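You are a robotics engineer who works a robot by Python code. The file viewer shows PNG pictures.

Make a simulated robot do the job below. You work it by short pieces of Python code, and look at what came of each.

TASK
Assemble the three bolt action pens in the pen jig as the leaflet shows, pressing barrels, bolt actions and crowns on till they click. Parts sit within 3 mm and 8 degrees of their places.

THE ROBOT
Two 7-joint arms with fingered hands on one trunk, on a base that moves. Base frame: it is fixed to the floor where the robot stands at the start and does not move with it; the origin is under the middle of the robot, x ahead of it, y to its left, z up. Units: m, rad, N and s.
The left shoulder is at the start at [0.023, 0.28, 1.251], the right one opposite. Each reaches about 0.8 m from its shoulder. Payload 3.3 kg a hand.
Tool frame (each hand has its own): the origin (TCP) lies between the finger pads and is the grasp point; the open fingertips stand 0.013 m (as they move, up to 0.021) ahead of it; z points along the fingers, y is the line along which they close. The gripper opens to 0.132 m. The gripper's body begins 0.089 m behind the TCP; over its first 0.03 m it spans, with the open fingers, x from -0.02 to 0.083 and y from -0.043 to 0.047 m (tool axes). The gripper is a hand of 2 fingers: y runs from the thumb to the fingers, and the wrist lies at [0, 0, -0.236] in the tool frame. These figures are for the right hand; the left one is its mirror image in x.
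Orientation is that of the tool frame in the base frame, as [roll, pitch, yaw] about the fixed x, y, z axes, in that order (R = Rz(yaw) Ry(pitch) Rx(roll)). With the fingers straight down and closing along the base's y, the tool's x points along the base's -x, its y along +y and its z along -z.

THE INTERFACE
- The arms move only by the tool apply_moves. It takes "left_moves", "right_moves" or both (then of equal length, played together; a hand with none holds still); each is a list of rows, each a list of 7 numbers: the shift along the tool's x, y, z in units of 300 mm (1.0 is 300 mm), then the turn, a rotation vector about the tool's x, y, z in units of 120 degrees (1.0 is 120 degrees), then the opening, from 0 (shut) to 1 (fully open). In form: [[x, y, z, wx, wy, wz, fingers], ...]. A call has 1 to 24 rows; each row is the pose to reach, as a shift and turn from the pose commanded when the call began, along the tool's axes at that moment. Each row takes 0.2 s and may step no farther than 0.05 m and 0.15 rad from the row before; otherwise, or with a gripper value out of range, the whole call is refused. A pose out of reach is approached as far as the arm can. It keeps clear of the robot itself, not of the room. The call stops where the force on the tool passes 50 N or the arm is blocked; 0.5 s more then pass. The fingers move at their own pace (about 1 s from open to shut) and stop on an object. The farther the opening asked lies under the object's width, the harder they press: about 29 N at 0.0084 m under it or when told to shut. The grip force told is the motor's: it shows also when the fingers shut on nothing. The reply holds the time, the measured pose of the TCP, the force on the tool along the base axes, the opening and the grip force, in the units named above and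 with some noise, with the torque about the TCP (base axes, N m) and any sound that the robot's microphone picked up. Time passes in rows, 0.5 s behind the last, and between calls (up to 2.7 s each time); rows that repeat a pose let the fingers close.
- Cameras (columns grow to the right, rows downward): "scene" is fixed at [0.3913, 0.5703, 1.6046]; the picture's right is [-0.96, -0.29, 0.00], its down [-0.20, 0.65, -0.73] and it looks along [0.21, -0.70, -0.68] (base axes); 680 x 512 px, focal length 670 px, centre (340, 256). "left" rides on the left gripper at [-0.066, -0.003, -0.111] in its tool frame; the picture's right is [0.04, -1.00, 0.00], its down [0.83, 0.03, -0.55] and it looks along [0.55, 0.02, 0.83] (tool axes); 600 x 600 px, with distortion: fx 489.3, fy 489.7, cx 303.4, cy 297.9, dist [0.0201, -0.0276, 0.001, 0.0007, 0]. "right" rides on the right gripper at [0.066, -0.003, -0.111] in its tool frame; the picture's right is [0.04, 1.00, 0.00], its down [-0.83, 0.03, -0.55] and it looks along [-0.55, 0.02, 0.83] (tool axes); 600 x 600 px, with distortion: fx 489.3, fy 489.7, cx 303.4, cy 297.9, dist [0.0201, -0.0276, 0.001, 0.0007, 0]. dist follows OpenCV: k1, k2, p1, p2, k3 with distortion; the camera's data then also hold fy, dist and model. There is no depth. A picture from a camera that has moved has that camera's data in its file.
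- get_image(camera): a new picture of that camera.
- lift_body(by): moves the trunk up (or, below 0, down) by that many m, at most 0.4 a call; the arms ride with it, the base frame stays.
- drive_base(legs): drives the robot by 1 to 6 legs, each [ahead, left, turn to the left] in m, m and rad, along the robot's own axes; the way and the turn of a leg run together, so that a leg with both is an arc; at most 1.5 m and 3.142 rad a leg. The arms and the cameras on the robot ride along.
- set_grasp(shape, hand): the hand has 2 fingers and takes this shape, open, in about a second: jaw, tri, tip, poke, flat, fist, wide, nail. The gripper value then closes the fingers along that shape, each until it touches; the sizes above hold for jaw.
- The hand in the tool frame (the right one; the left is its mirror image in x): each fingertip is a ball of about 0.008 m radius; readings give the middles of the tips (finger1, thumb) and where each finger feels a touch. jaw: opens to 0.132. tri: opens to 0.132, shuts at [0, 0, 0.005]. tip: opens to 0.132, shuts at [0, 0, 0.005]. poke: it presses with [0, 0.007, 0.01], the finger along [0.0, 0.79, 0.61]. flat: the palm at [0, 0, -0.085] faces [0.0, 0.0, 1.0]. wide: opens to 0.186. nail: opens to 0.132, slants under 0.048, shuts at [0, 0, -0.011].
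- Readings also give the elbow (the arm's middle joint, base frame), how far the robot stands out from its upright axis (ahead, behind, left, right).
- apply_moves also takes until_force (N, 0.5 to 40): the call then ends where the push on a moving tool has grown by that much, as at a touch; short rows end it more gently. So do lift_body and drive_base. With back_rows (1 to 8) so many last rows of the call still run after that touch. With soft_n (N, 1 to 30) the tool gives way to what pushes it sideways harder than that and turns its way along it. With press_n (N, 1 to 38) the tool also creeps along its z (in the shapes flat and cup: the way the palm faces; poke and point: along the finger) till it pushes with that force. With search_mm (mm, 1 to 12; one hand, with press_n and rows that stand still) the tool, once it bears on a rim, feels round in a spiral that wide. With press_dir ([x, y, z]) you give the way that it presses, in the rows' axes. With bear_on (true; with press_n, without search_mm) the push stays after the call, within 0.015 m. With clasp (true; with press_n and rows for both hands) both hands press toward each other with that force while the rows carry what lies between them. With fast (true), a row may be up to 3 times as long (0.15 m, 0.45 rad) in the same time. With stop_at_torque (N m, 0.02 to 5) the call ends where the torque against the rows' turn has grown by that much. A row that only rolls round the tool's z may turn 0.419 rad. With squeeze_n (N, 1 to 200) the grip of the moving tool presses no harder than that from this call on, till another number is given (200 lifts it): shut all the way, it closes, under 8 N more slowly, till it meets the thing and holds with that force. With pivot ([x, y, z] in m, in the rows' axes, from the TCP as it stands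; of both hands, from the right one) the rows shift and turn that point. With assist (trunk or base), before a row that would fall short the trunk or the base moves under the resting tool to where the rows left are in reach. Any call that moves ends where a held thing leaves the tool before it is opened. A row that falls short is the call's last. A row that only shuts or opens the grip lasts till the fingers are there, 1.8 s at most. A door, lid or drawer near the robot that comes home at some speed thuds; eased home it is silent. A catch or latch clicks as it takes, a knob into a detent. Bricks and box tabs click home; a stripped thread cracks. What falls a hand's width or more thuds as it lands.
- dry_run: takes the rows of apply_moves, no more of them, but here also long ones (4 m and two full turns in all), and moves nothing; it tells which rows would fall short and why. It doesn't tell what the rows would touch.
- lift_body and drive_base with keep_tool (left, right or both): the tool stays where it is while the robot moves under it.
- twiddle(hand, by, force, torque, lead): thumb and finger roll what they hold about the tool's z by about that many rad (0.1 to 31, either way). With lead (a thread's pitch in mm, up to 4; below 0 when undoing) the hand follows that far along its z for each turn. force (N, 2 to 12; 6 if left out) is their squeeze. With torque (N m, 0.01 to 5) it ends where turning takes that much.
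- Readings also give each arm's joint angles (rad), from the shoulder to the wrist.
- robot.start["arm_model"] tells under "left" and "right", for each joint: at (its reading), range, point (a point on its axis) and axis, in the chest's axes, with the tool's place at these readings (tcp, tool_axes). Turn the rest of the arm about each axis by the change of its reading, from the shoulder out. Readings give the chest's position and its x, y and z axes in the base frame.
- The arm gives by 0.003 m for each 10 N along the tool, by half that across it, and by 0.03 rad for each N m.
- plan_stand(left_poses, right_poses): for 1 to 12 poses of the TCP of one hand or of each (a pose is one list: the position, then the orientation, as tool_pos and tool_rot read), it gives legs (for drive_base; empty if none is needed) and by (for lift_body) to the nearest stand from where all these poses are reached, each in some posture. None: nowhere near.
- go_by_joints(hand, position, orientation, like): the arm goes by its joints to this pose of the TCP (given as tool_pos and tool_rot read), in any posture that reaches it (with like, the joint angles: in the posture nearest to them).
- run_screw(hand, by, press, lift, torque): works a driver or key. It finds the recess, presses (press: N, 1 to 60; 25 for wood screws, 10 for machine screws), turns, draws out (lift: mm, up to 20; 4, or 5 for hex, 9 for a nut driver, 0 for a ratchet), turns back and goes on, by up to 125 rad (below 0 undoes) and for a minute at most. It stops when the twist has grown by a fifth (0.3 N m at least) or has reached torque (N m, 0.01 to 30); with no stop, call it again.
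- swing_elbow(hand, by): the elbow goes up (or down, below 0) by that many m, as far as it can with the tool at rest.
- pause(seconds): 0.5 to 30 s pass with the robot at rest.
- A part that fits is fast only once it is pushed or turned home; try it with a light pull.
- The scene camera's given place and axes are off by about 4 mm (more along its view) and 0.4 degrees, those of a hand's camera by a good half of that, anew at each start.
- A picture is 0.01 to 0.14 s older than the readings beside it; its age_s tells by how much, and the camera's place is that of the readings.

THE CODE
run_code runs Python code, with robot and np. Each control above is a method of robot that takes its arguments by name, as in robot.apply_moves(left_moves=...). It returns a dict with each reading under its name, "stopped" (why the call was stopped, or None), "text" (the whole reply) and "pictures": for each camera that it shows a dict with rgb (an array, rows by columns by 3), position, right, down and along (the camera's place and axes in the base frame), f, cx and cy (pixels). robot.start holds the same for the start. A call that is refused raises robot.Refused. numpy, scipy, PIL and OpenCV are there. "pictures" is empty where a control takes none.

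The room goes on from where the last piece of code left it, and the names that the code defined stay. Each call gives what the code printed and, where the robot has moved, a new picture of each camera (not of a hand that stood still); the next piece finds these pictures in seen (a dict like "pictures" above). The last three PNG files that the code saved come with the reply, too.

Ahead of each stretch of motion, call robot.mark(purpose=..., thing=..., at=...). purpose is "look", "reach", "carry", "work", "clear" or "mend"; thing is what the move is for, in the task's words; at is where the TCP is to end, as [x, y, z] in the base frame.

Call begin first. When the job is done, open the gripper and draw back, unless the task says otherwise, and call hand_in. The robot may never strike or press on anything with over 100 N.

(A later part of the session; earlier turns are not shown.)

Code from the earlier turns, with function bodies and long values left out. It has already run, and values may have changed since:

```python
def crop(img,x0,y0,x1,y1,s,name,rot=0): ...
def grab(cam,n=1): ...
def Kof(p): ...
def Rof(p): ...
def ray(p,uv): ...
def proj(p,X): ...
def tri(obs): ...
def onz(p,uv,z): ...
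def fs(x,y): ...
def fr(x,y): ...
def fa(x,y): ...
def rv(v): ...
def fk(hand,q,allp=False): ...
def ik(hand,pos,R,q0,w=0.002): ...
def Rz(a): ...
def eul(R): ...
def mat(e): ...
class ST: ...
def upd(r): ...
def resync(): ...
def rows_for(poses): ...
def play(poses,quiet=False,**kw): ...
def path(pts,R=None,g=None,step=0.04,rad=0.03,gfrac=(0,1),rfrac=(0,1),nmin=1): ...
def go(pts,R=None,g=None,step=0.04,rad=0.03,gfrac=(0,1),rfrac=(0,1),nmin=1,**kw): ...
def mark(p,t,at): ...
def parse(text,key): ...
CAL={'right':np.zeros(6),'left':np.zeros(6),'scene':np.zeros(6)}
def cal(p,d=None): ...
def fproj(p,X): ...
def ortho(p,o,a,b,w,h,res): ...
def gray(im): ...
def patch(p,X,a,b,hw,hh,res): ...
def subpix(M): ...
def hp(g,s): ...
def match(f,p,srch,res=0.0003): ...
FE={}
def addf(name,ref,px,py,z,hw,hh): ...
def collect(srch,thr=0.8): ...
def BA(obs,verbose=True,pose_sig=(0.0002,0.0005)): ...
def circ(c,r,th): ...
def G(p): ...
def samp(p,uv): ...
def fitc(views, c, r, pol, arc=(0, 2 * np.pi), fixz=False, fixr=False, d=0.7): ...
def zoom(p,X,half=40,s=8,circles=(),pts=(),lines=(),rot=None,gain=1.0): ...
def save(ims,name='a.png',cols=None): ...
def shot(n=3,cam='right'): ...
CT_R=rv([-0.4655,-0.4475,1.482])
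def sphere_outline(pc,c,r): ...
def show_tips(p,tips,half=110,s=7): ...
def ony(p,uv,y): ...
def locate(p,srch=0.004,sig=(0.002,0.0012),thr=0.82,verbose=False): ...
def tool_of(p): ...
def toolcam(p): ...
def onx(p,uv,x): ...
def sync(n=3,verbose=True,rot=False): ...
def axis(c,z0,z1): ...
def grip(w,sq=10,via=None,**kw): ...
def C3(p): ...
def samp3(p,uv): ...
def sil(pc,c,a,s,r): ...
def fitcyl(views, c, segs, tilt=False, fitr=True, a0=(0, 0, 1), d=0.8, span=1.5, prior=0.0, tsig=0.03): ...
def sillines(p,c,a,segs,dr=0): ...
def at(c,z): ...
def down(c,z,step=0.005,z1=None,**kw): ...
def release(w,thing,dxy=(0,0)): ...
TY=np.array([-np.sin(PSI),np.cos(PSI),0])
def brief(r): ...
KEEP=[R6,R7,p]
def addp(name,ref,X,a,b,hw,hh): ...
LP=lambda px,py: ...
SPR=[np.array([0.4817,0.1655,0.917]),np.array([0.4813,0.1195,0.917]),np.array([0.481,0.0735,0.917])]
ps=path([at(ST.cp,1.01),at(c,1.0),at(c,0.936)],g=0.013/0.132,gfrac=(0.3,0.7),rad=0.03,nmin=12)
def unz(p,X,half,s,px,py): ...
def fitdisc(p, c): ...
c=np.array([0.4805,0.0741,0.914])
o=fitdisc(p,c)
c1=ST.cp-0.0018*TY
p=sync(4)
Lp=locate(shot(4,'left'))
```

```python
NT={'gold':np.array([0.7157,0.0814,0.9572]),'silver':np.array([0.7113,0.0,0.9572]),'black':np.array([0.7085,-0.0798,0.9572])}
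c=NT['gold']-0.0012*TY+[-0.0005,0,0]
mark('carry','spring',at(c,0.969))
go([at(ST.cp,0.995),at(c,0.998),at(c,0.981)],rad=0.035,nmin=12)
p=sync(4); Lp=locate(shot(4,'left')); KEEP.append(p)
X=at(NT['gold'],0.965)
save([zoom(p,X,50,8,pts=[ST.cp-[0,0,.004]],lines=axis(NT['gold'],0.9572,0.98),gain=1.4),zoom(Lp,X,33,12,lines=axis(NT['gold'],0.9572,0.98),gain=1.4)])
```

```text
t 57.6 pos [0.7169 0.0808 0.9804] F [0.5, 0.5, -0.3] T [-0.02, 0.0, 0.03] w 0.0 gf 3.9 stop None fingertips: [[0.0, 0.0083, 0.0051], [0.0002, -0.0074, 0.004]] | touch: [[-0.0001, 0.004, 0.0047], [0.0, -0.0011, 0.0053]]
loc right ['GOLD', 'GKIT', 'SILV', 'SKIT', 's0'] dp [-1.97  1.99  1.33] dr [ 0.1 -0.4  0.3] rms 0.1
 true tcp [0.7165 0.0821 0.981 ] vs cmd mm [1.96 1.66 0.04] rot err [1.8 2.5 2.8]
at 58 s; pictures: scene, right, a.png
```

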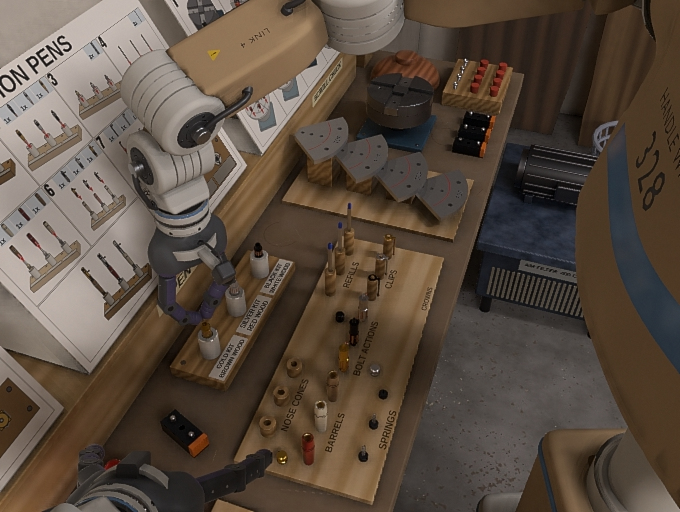

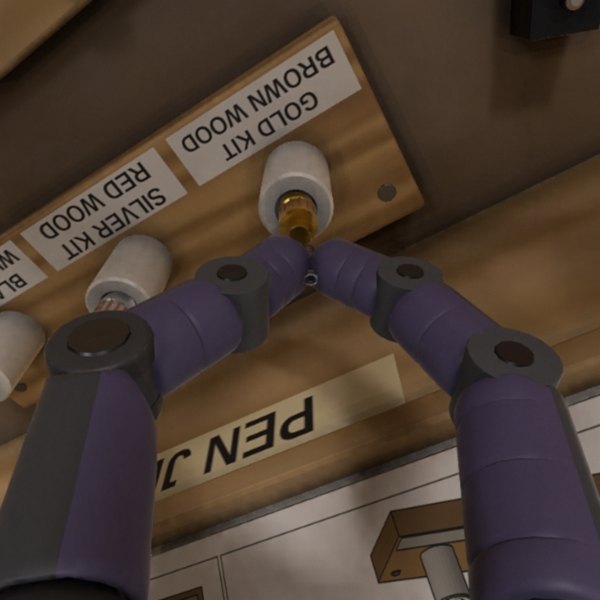

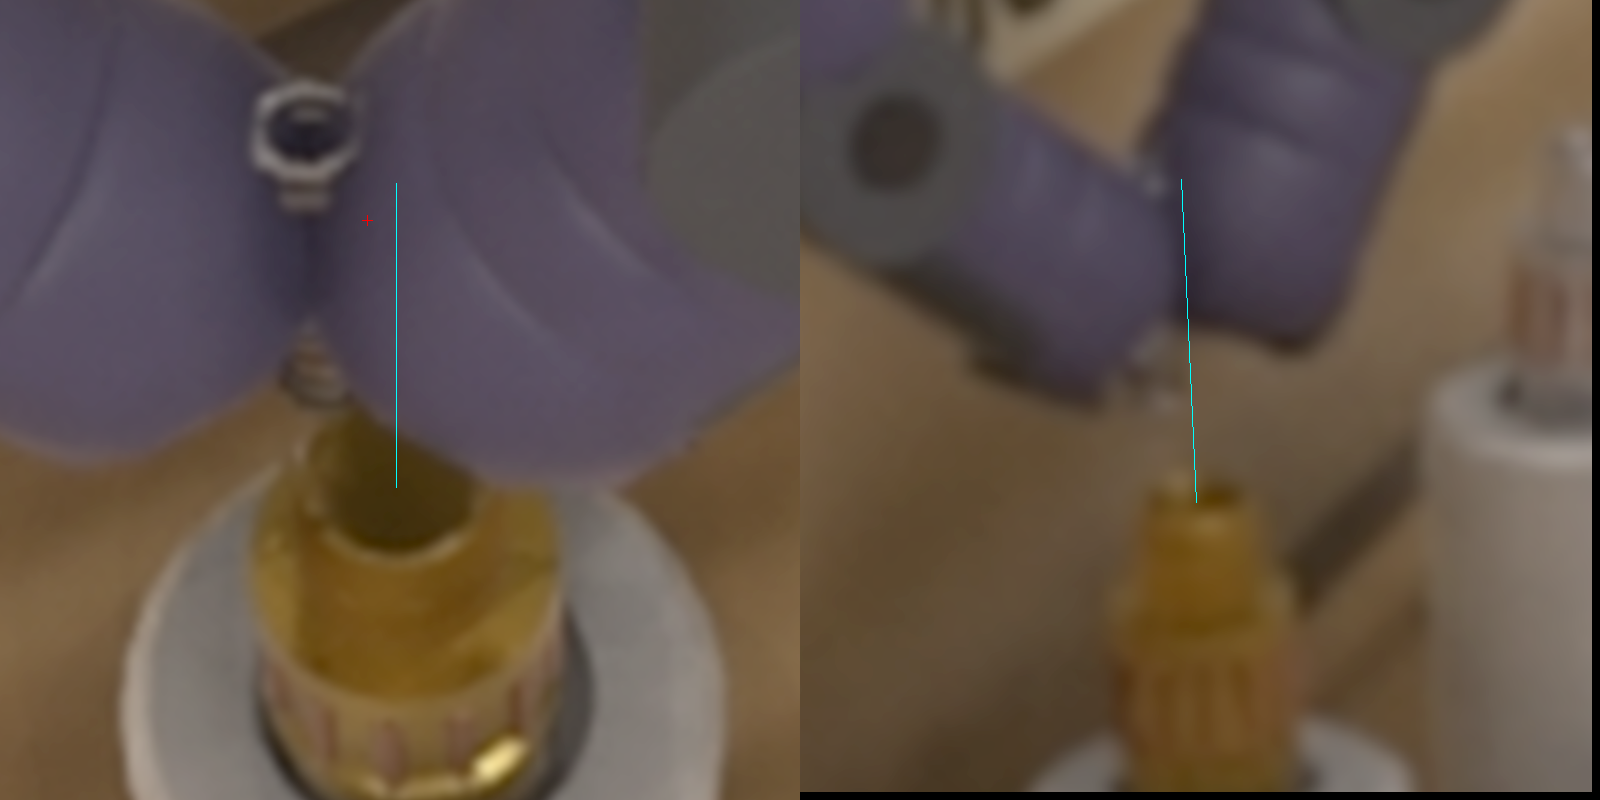

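```python
def tri2(a,b,hr=(50,8),hl=(33,12)):
    return tri([(cal(p),unz(p,X,*hr,*a)),(cal(Lp),unz(Lp,X,*hl,b[0]-2*hr[0]*hr[1],b[1]))])
top=tri2((305,131),(1150,180)); bot=tri2((322,362),(1156,400)); mo=tri2((393,478),(1197,497))
print(top,bot,mo); print((top[0]-mo[0])*1e3,(bot[0]-mo[0])*1e3, ST.cR.T@(top[0]-ST.cp)*1e3)
```

```text
(array([0.718 , 0.083 , 0.9806]), [0.0006948989722975691, 0.0006948989722975649]) (array([0.7179, 0.083 , 0.965 ]), [0.0002924948983238681, 0.00029249489832383385]) (array([0.7158, 0.0814, 0.9576]), [0.00014888803108881958, 0.0001488880310887675])
[ 2.2543  1.6318 22.9811] [2.168  1.6038 7.3799] [-0.7061  1.6477  0.4672]
at 58 s; pictures: none, as the robot has not moved
```

```python
NT['gold']=np.array([0.7158,0.0814,0.9573])
go([ST.cp+[-0.0022,-0.0016,-0.003]],nmin=2)
p=sync(4); Lp=locate(shot(4,'left'))
save([zoom(p,X,50,8,pts=[ST.cp-[0,0,.004]],lines=axis(NT['gold'],0.9572,0.98),gain=1.4),zoom(Lp,X,33,12,lines=axis(NT['gold'],0.9572,0.98),gain=1.4)])
```

```text
t 58.3 pos [0.7149 0.0798 0.9785] F [-0.2, 0.4, -0.5] T [-0.02, -0.01, 0.03] w 0.0 gf 4.0 stop None fingertips: [[0.0, 0.0083, 0.0051], [0.0002, -0.0074, 0.004]] | touch: [[0.0001, 0.0026, 0.0048], [0.0004, -0.0012, 0.0049]]
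loc right ['GOLD', 'GKIT', 'SILV', 'SKIT', 's0'] dp [0.83 2.95 0.59] dr [ 0.2  0.4 -0.5] rms 0.14
 true tcp [0.7141 0.0803 0.9788] vs cmd mm [-0.22 -0.2   0.75] rot err [-1.3  1.2  0.7]
at 58 s; pictures: scene, a.png
```

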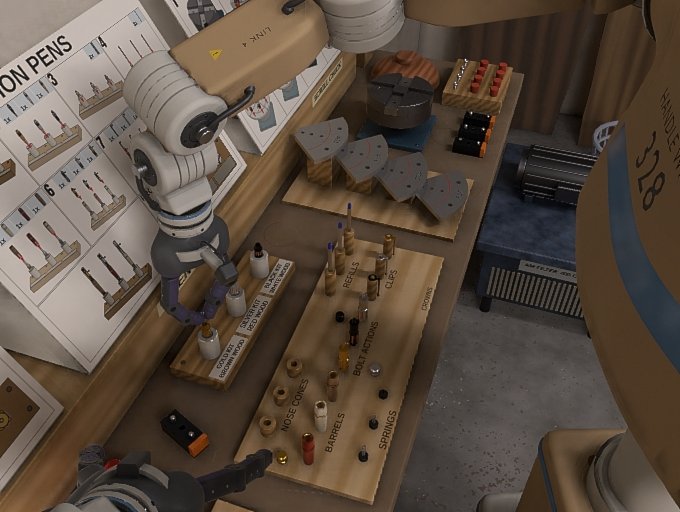

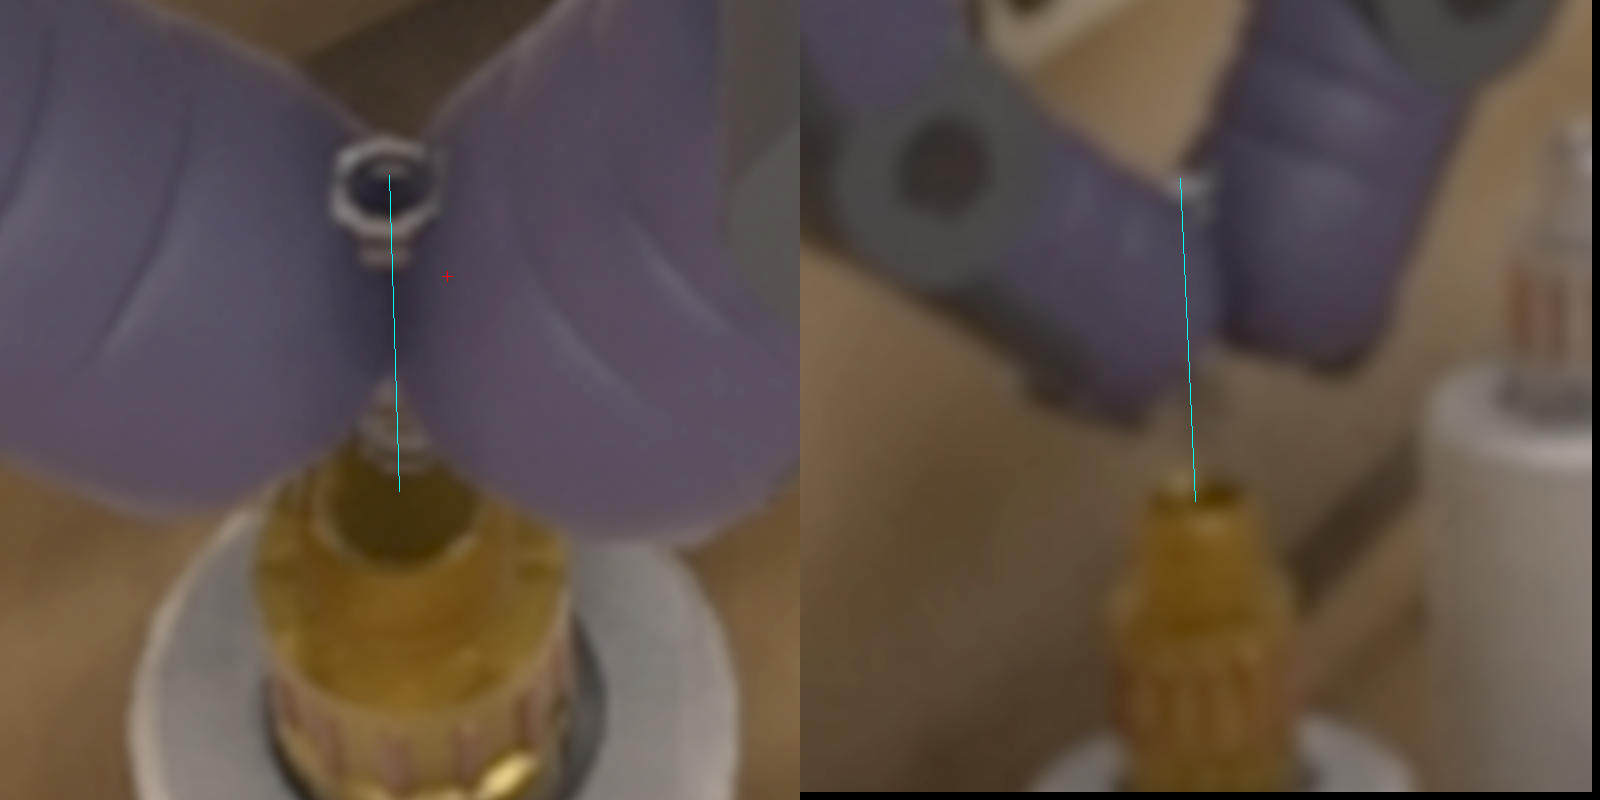

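```python
r=down(ST.cp+[0.0001,-0.0001,0],0.9688,step=0.003,until_force=2)
p=sync(4); Lp=locate(shot(4,'left'))
save([zoom(p,X,50,8,pts=[ST.cp-[0,0,.004]],lines=axis(NT['gold'],0.9572,0.98),gain=1.4),zoom(Lp,X,33,12,lines=axis(NT['gold'],0.9572,0.98),gain=1.4)])
```

```text
t 59.6 pos [0.7122 0.0791 0.9726] F [-0.7, 0.1, -0.8] T [0.02, -0.01, -0.02] w 0.0 gf 3.8 stop stopped in row 4 (right hand): the force on the tool changed by as much as was asked; the commanded pose now lies on the row's line, as far along as the tool got fingertips: [[0.0, 0.0083, 0.0051], [-0.0004, -0.0065, 0.0041]] | touch: [[0.0002, 0.0033, 0.0055], [-0.0002, -0.0006, 0.0054]]
loc right ['GOLD', 'GKIT', 'SILV', 'SKIT', 's0'] dp [-1.16  1.77  0.48] dr [ 0.2 -0.1  0.4] rms 0.09
 true tcp [0.7124 0.0804 0.9736] vs cmd mm [0.2  1.33 0.95] rot err [ 0.5 -0.8 -0.3]
at 60 s; pictures: scene, right, a.png
```

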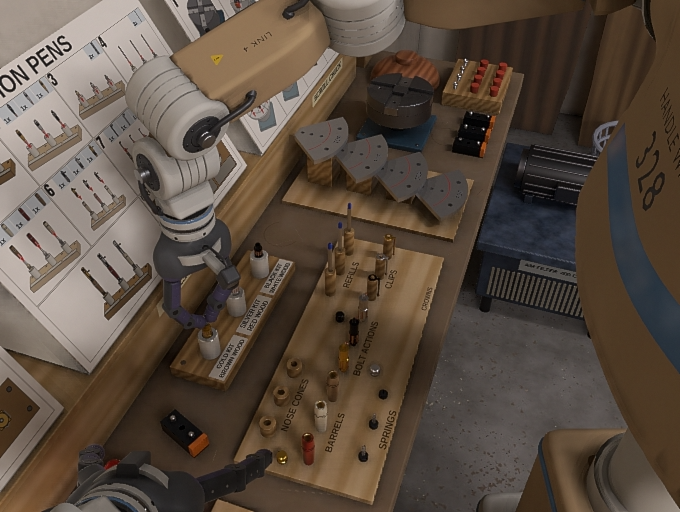

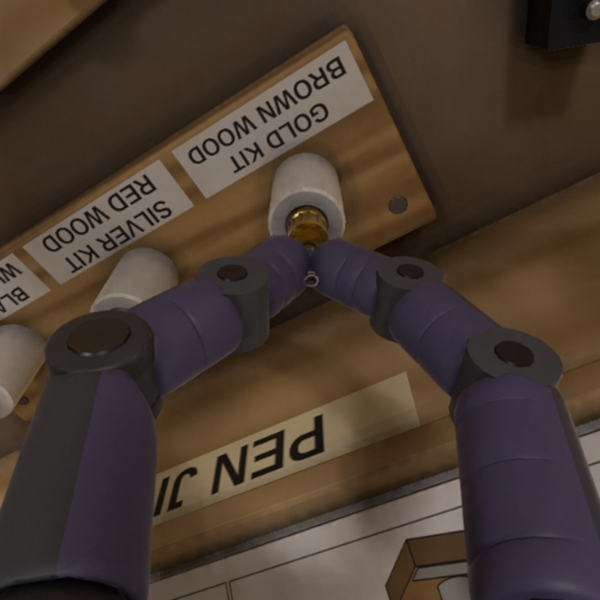

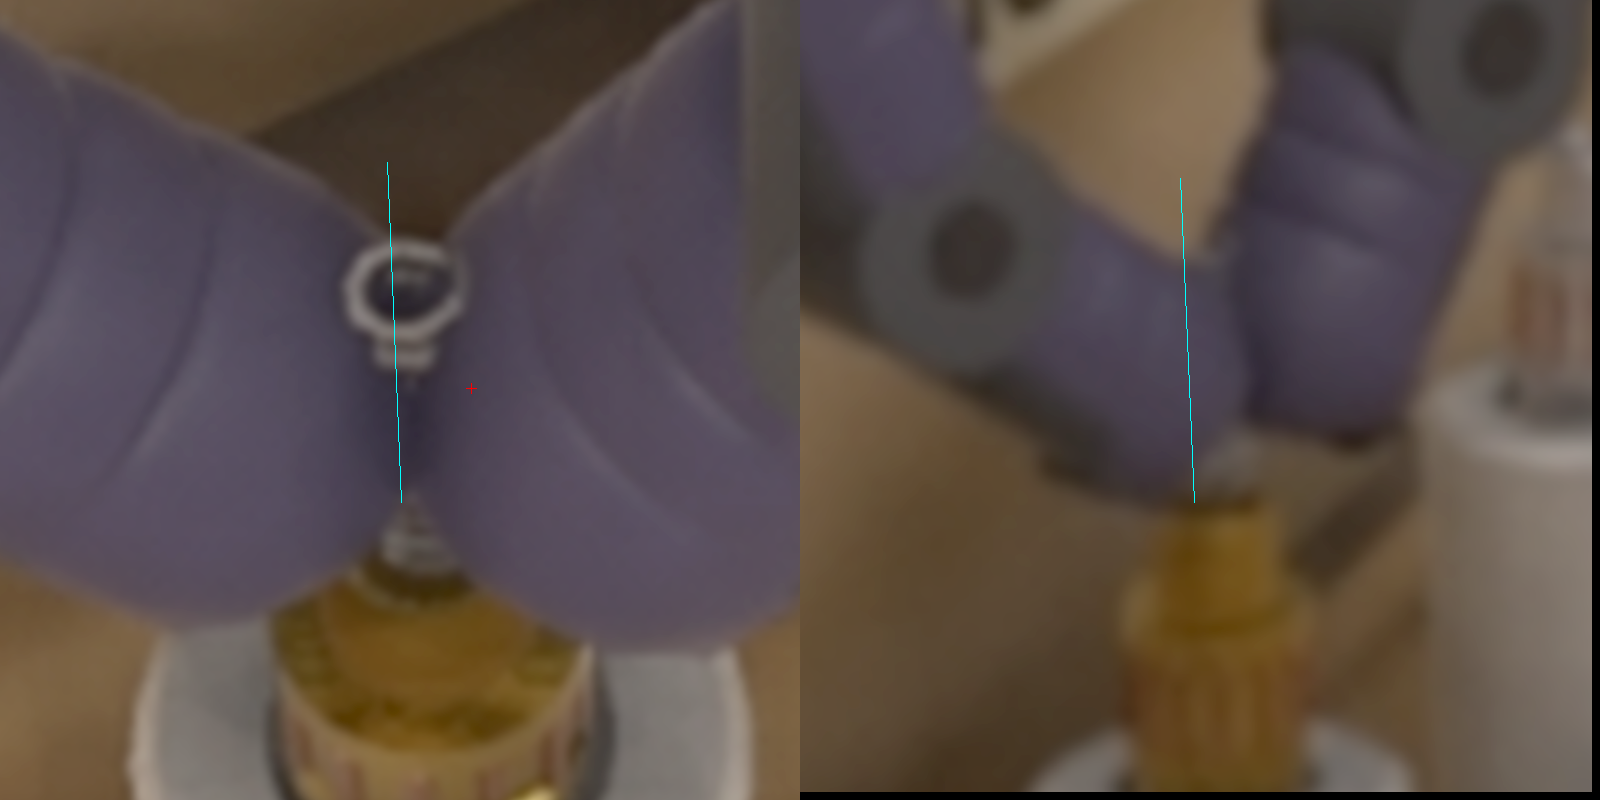

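```python
c1=ST.cp+[0.0007,-0.0003,-0.0043]
r=play([((ST.cp+c1)/2,ST.cR,0),(c1,ST.cR,0),(c1,ST.cR,0)])
p=sync(4); Lp=locate(shot(4,'left'))
save([zoom(p,X,50,8,pts=[ST.cp-[0,0,.004]],lines=axis(NT['gold'],0.9572,0.98),gain=1.4),zoom(Lp,X,33,12,lines=axis(NT['gold'],0.9572,0.98),gain=1.4)])
```

```text
t 60.2 pos [0.7123 0.0798 0.9687] F [0.0, -0.1, -0.2] T [-0.01, -0.01, 0.02] w 0.0 gf 3.9 stop None fingertips: [[0.0, 0.0083, 0.0051], [-0.0004, -0.0065, 0.0041]] | touch: [[0.0004, 0.0028, 0.005], [0.0006, -0.0008, 0.0045]]
loc right ['GOLD', 'GKIT', 'SILV', 'SKIT', 's0'] dp [-0.37  2.11 -0.38] dr [ 0.2 -0.2 -0.1] rms 0.12
 true tcp [0.7126 0.0809 0.9695] vs cmd mm [-0.52  0.73  0.22] rot err [2.  0.5 0.4]
at 60 s; pictures: scene, right, a.png
```

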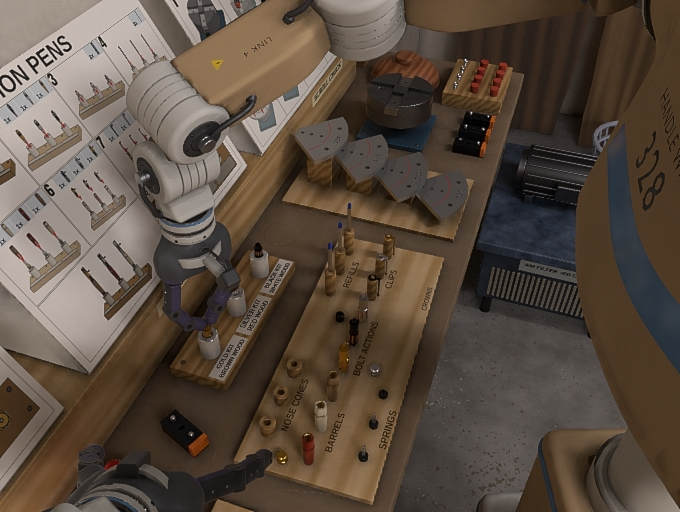

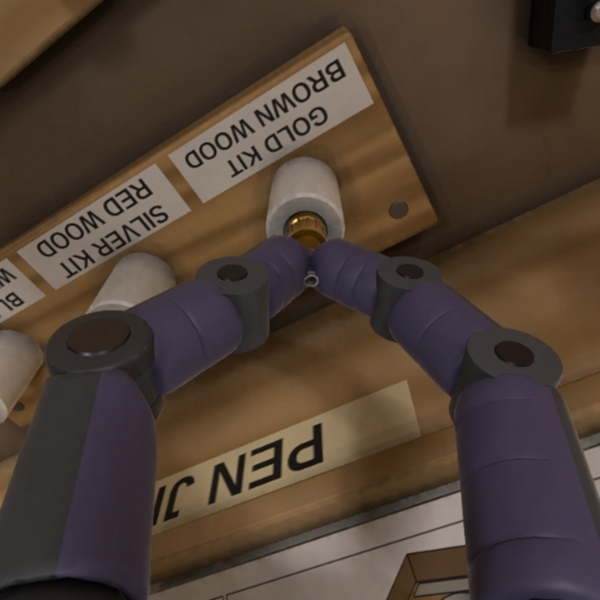

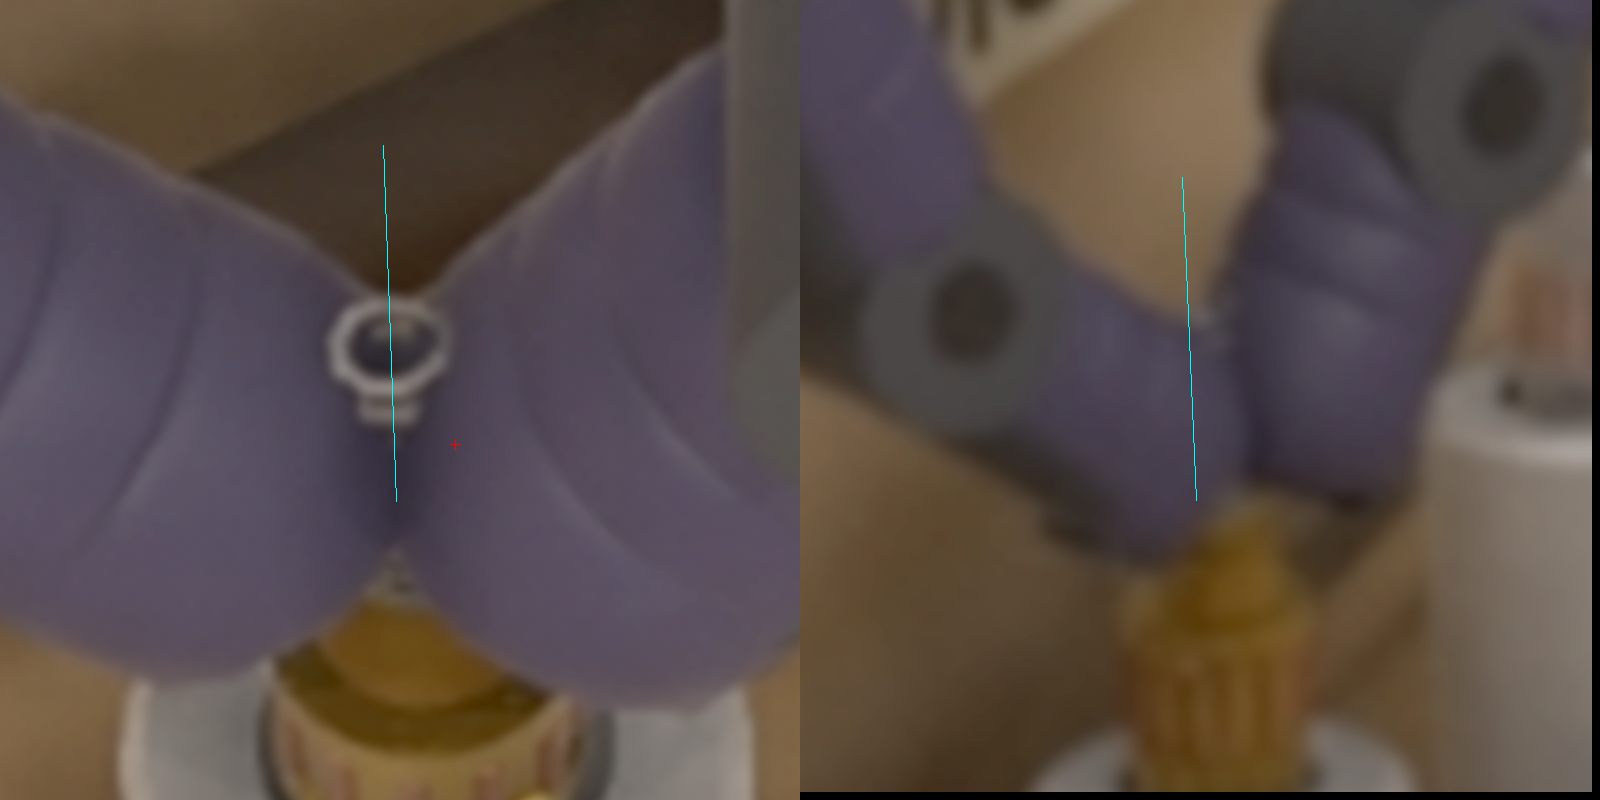

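```python
release(0.013,'spring')
p=sync(4); Lp=locate(shot(4,'left'))
save([zoom(p,X,50,8,pts=[ST.cp-[0,0,.004]],gain=1.6),zoom(Lp,X,33,12,lines=axis(NT['gold'],0.9572,0.98),gain=1.4)])
```

```text
t 61.4 pos [0.7124 0.0796 0.9689] F [-0.4, -0.9, 0.3] T [0.02, 0.01, -0.01] w 0.0132 gf 0.1 stop None mean force: [0.12, -0.08, -0.14] | fingertips: [[-0.0003, 0.0147, 0.0052], [0.0001, -0.0152, 0.0054]]
loc right ['GOLD', 'GKIT', 'SILV', 'SKIT', 's0', 'JIG'] dp [-0.38  2.02 -0.33] dr [ 0.  -0.1  0.3] rms 0.07
 true tcp [0.7127 0.0806 0.9697] vs cmd mm [ 0.13 -0.24  0.18] rot err [ 2.  -0.3 -0.6]
at 61 s; pictures: scene, right, a.png
```

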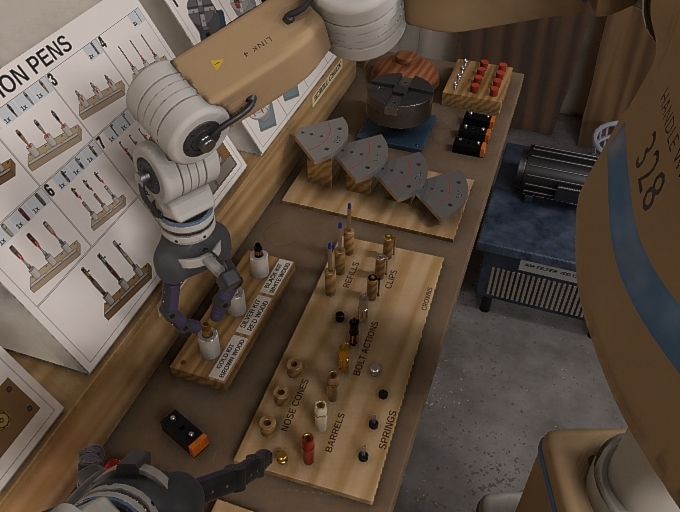

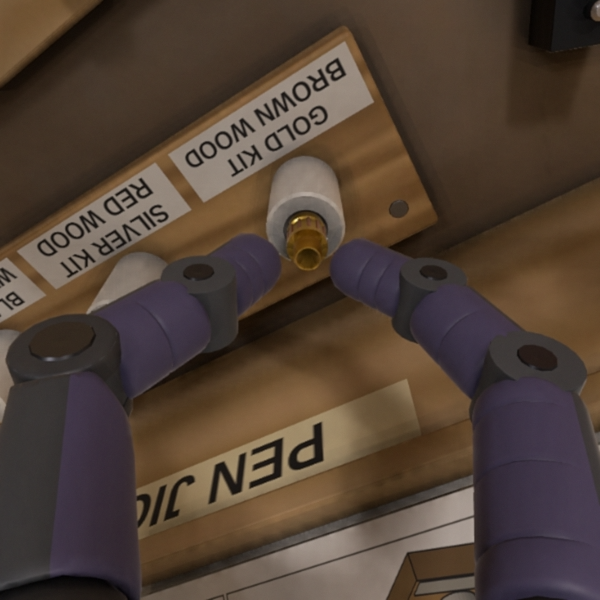

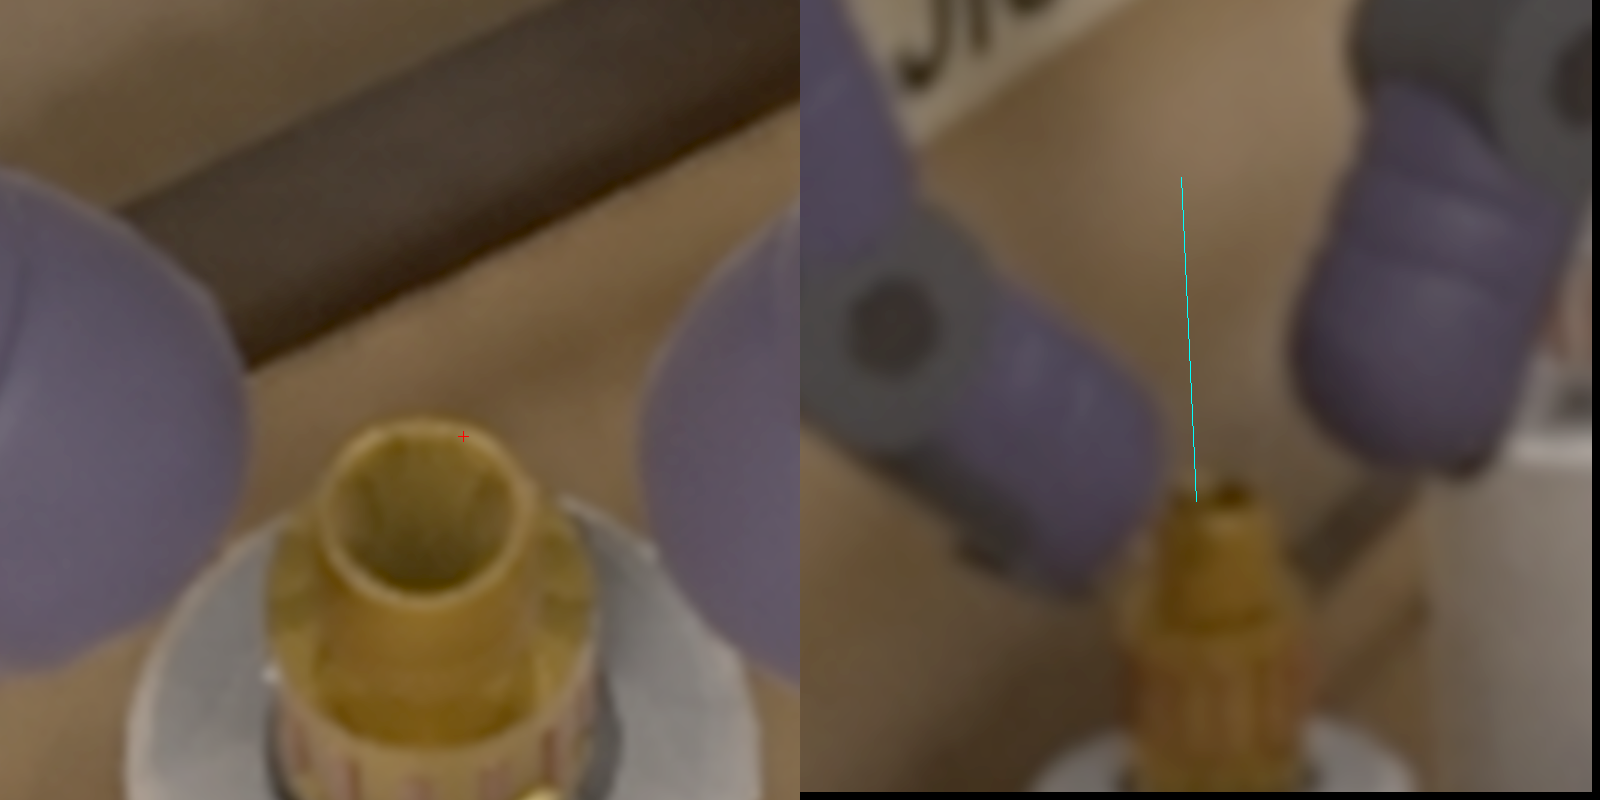

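```python
def fetch_spring(c):
    global p,Lp
    mark('reach','spring',at(c,0.915))
    h=c+[0.0015,0.0015,0]-0.0008*TY
    go([at(ST.cp,1.0),at(h,0.995),at(h,0.933)],rad=0.03,nmin=12)
    p=sync(4)
    o=fitdisc(p,c); print(o); c=at(o[0],0.914)
    go([at(c-0.0009*TY,0.926),at(c-0.0009*TY,0.9157)],nmin=4)
    p=sync(4)
    o=fitdisc(p,c); c=at(o[0],0.914); d=ST.cR.T@(at(o[0],0.911)-ST.cp)*1e3; print(o,'in tool',d)
    save([zoom(p,at(c,0.91),50,8,pts=[ST.cp-[0,0,.004]],lines=axis(c,0.896,0.914),gain=1.4)])
    return c,d
c,d=fetch_spring(np.array([0.4812,0.1202,0.914]))
```

```text
t 64.8 pos [0.4832 0.1202 0.9323] F [-0.3, -0.4, -0.1] T [-0.01, -0.01, -0.01] w 0.0132 gf 0.1 stop None fingertips: [[-0.0003, 0.0147, 0.0052], [0.0001, -0.0152, 0.0054]]
loc right ['BARR', 'BOLT', 'RINGS', 'GKIT', 'SILV'] dp [-0.2   2.86 -0.47] dr [ 0.4 -0.2  1.4] rms 0.08
 true tcp [0.4841 0.1195 0.9334] vs cmd mm [ 1.87 -1.57  0.45] rot err [-0.2  0.7  0.4]
(array([0.4812, 0.1199, 0.8908]), np.float64(0.005900277231971585), np.float64(5.237147331237793))
t 65.9 pos [0.4793 0.1188 0.915 ] F [0.0, 0.3, -0.3] T [0.02, -0.04, -0.04] w 0.0132 gf 0.1 stop None fingertips: [[-0.0003, 0.0147, 0.0052], [0.0001, -0.0152, 0.0054]]
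loc right ['BOLT', 'RINGS'] dp [-0.06  2.64  0.34] dr [-0.   0.4 -0.5] rms 0.09
 true tcp [0.4799 0.1195 0.9158] vs cmd mm [-0.81  0.32  0.07] rot err [ 0.7 -0.1 -0.3]
(array([0.4814, 0.1199, 0.8908]), np.float64(0.005904974618698409), np.float64(5.044492721557617)) in tool [-0.9317  1.1501  4.7765]
at 66 s; pictures: scene, right, a.png
```

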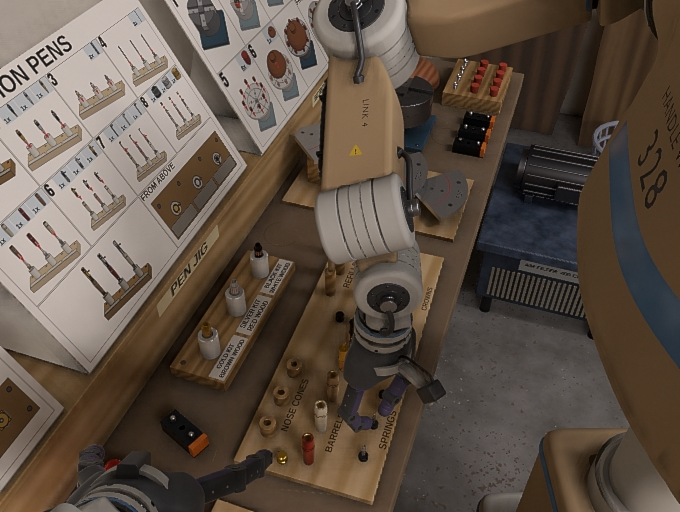

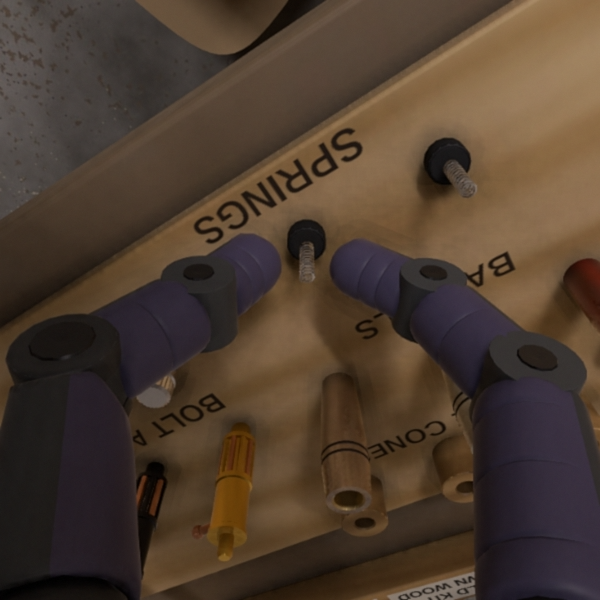

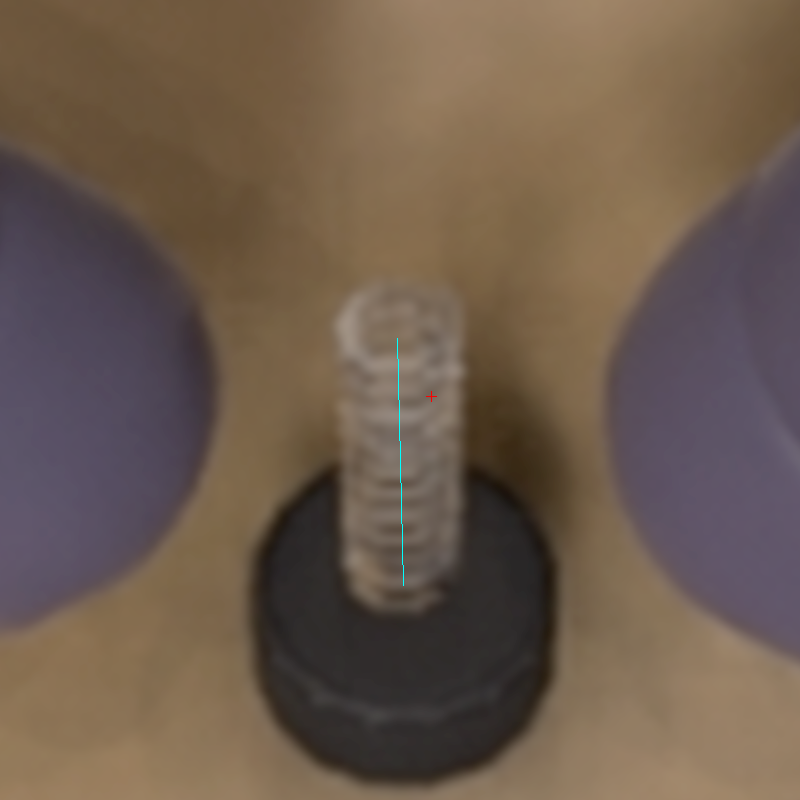

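```python
def pinch_spring(d):
    c1=ST.cp+ST.cR@np.array([d[0]*0.8,(d[1]-1.1)*0.8,0])*1e-3
    return play([(c1,ST.cR,ST.g),(c1,ST.cR,0.009/0.132),(c1,ST.cR,0.0)],squeeze_n=4)
def carry_spring(n,comp):
    global p,Lp,X
    c=NT[n]-0.0015*TY+comp
    mark('carry','spring',at(c,0.969))
    go([at(ST.cp,0.997),at(c,1.0),at(c,0.981)],rad=0.035,nmin=12)
    look_spring(n)
def look_spring(n):
    global p,Lp,X
    p=sync(4); Lp=locate(shot(5,'left'))
    X=at(NT[n],0.965)
    save([zoom(p,X,50,8,pts=[ST.cp-[0,0,.004]],lines=axis(NT[n],0.9572,0.98),gain=1.4),zoom(Lp,X,33,12,lines=axis(NT[n],0.9572,0.98),gain=1.4)])
r=pinch_spring(d)
p=sync(3); save([zoom(p,at(c,0.91),50,8,pts=[ST.cp-[0,0,.004]],lines=axis(c,0.896,0.914),gain=1.4)],'b.png')
if 'right_touch' in r and len(r['right_touch'])==2: carry_spring('silver',np.array([-0.0012,-0.001,0]))
```

```text
t 67.4 pos [0.4793 0.1193 0.9148] F [0.7, 0.3, 0.4] T [-0.01, 0.02, 0.0] w 0.0006 gf 4.1 stop None mean force: [-0.05, 0.09, 0.11] | fingertips: [[0.0003, 0.0085, 0.0048], [-0.0002, -0.0089, 0.0042]] | touch: [[-0.0001, 0.0017, 0.0051], [0.0002, -0.002, 0.0051]]
loc right ['BOLT', 'RINGS'] dp [-0.15  2.73  0.4 ] dr [-0.   0.6 -0.8] rms 0.14
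 true tcp [0.4798 0.1201 0.9157] vs cmd mm [-0.73  1.01 -0.09] rot err [ 1.9  0.  -0.3]
t 71.0 pos [ 0.7101 -0.0035  0.9801] F [0.1, -0.6, 0.1] T [0.02, 0.01, -0.04] w 0.0003 gf 4.1 stop None fingertips: [[0.0003, 0.0085, 0.0048], [-0.0003, -0.0082, 0.0039]] | touch: [[-0.0001, 0.0024, 0.005], [0.0005, -0.0017, 0.0049]]
loc right ['SILV', 'SKIT', 'BLACK', 'BKIT', 's1', 'JIG'] dp [-0.35  1.77  0.79] dr [ 0.   0.5 -1.4] rms 0.11
 true tcp [ 0.7103 -0.0017  0.98  ] vs cmd mm [ 1.02  0.49 -0.95] rot err [ 2.2  0.3 -1.1]
at 71 s; pictures: scene, right, b.png, a.png
```

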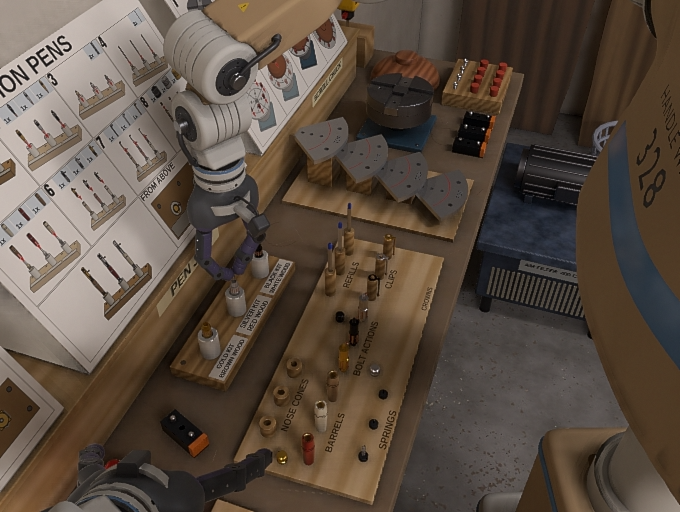

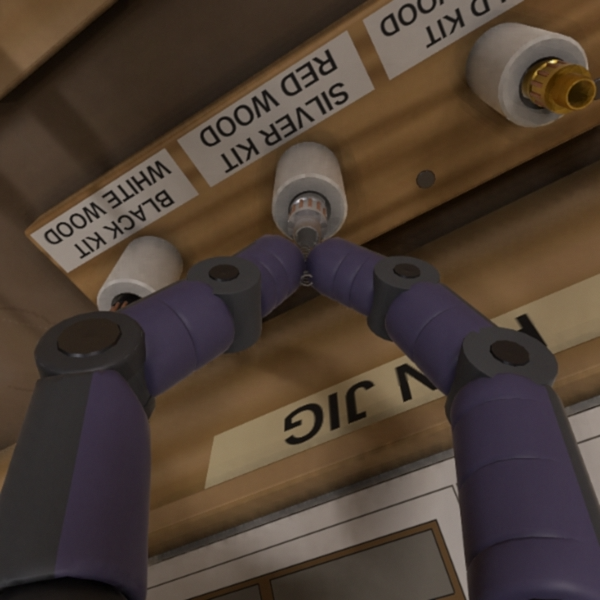

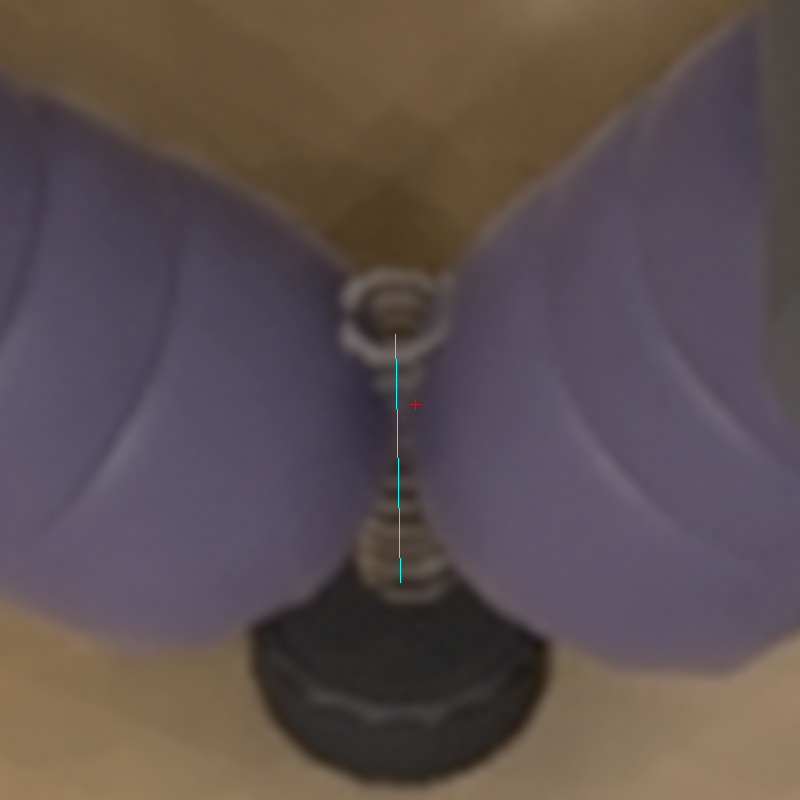

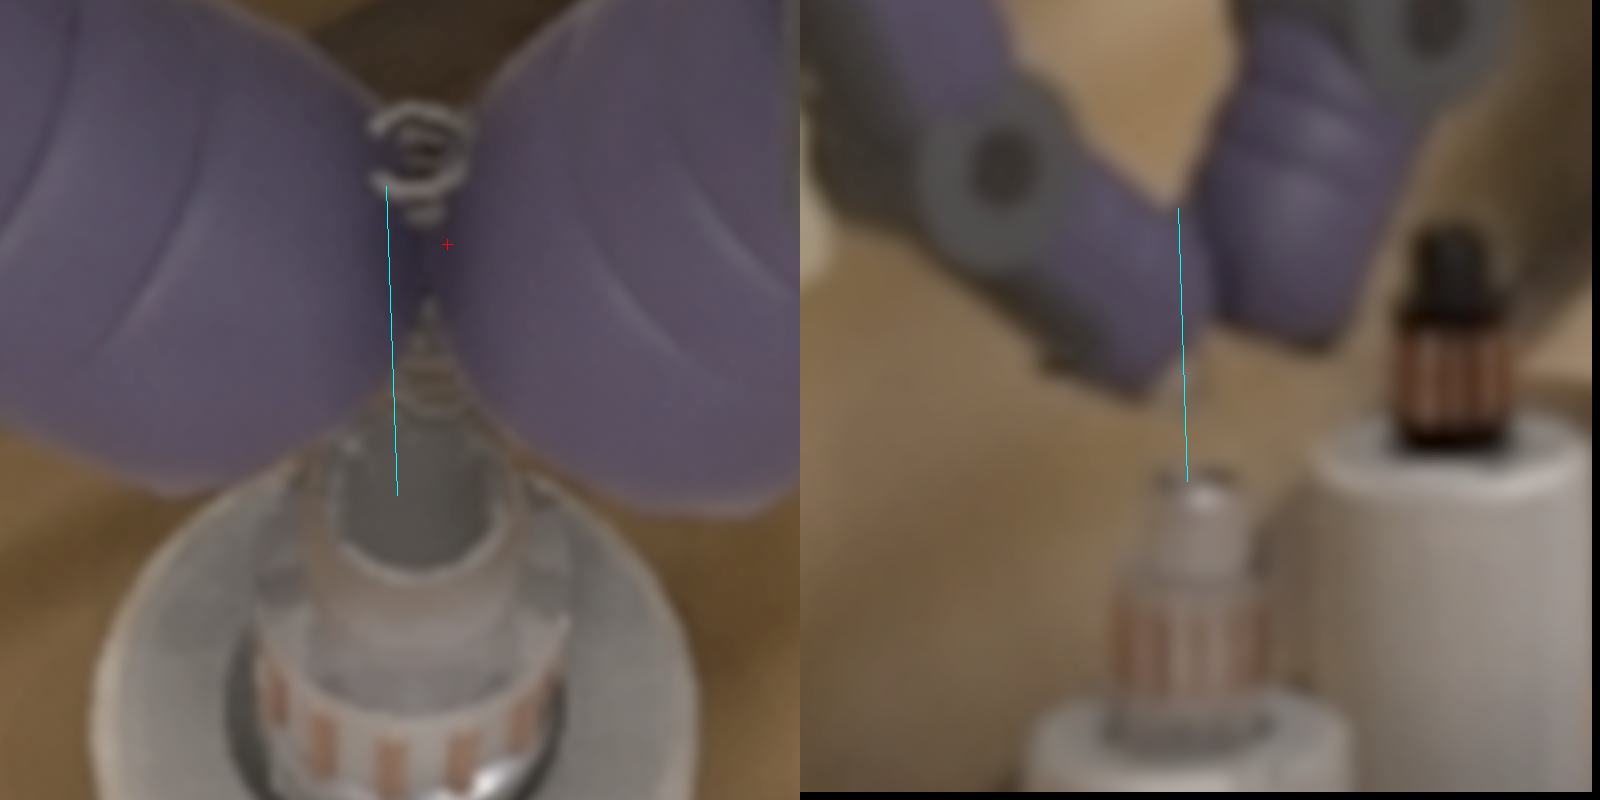

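```python
def ptz(px,py,z,hr=(50,8)): return onz(cal(p),unz(p,X,*hr,px,py),z)
top=ptz(419,150,ST.cp[2]-0.0014); bot=ptz(433,380,ST.cp[2]-0.0194); mo=tri2((415,503),(1194,478)); mo2=ptz(415,503,0.9574)
print(top,bot,mo,mo2,(top-mo2)*1e3,(bot-mo2)*1e3)
z=zoom(Lp,X,20,20,gain=1.0).astype(float); z=np.clip((z-z.mean((0,1)))*4+128,0,255).astype(np.uint8); save([z,zoom(Lp,X,20,20,pts=[top,bot,mo2])])
```

```text
[ 0.7126 -0.0021  0.9786] [ 0.7131 -0.0029  0.9606] (array([ 0.7107, -0.0003,  0.9574]), [0.0001303848880838691, 0.0001303848880838433]) [ 0.7105 -0.0003  0.9574] [ 2.0549 -1.7964 21.2488] [ 2.5979 -2.5267  3.2488]
at 71 s; pictures: a.png
```

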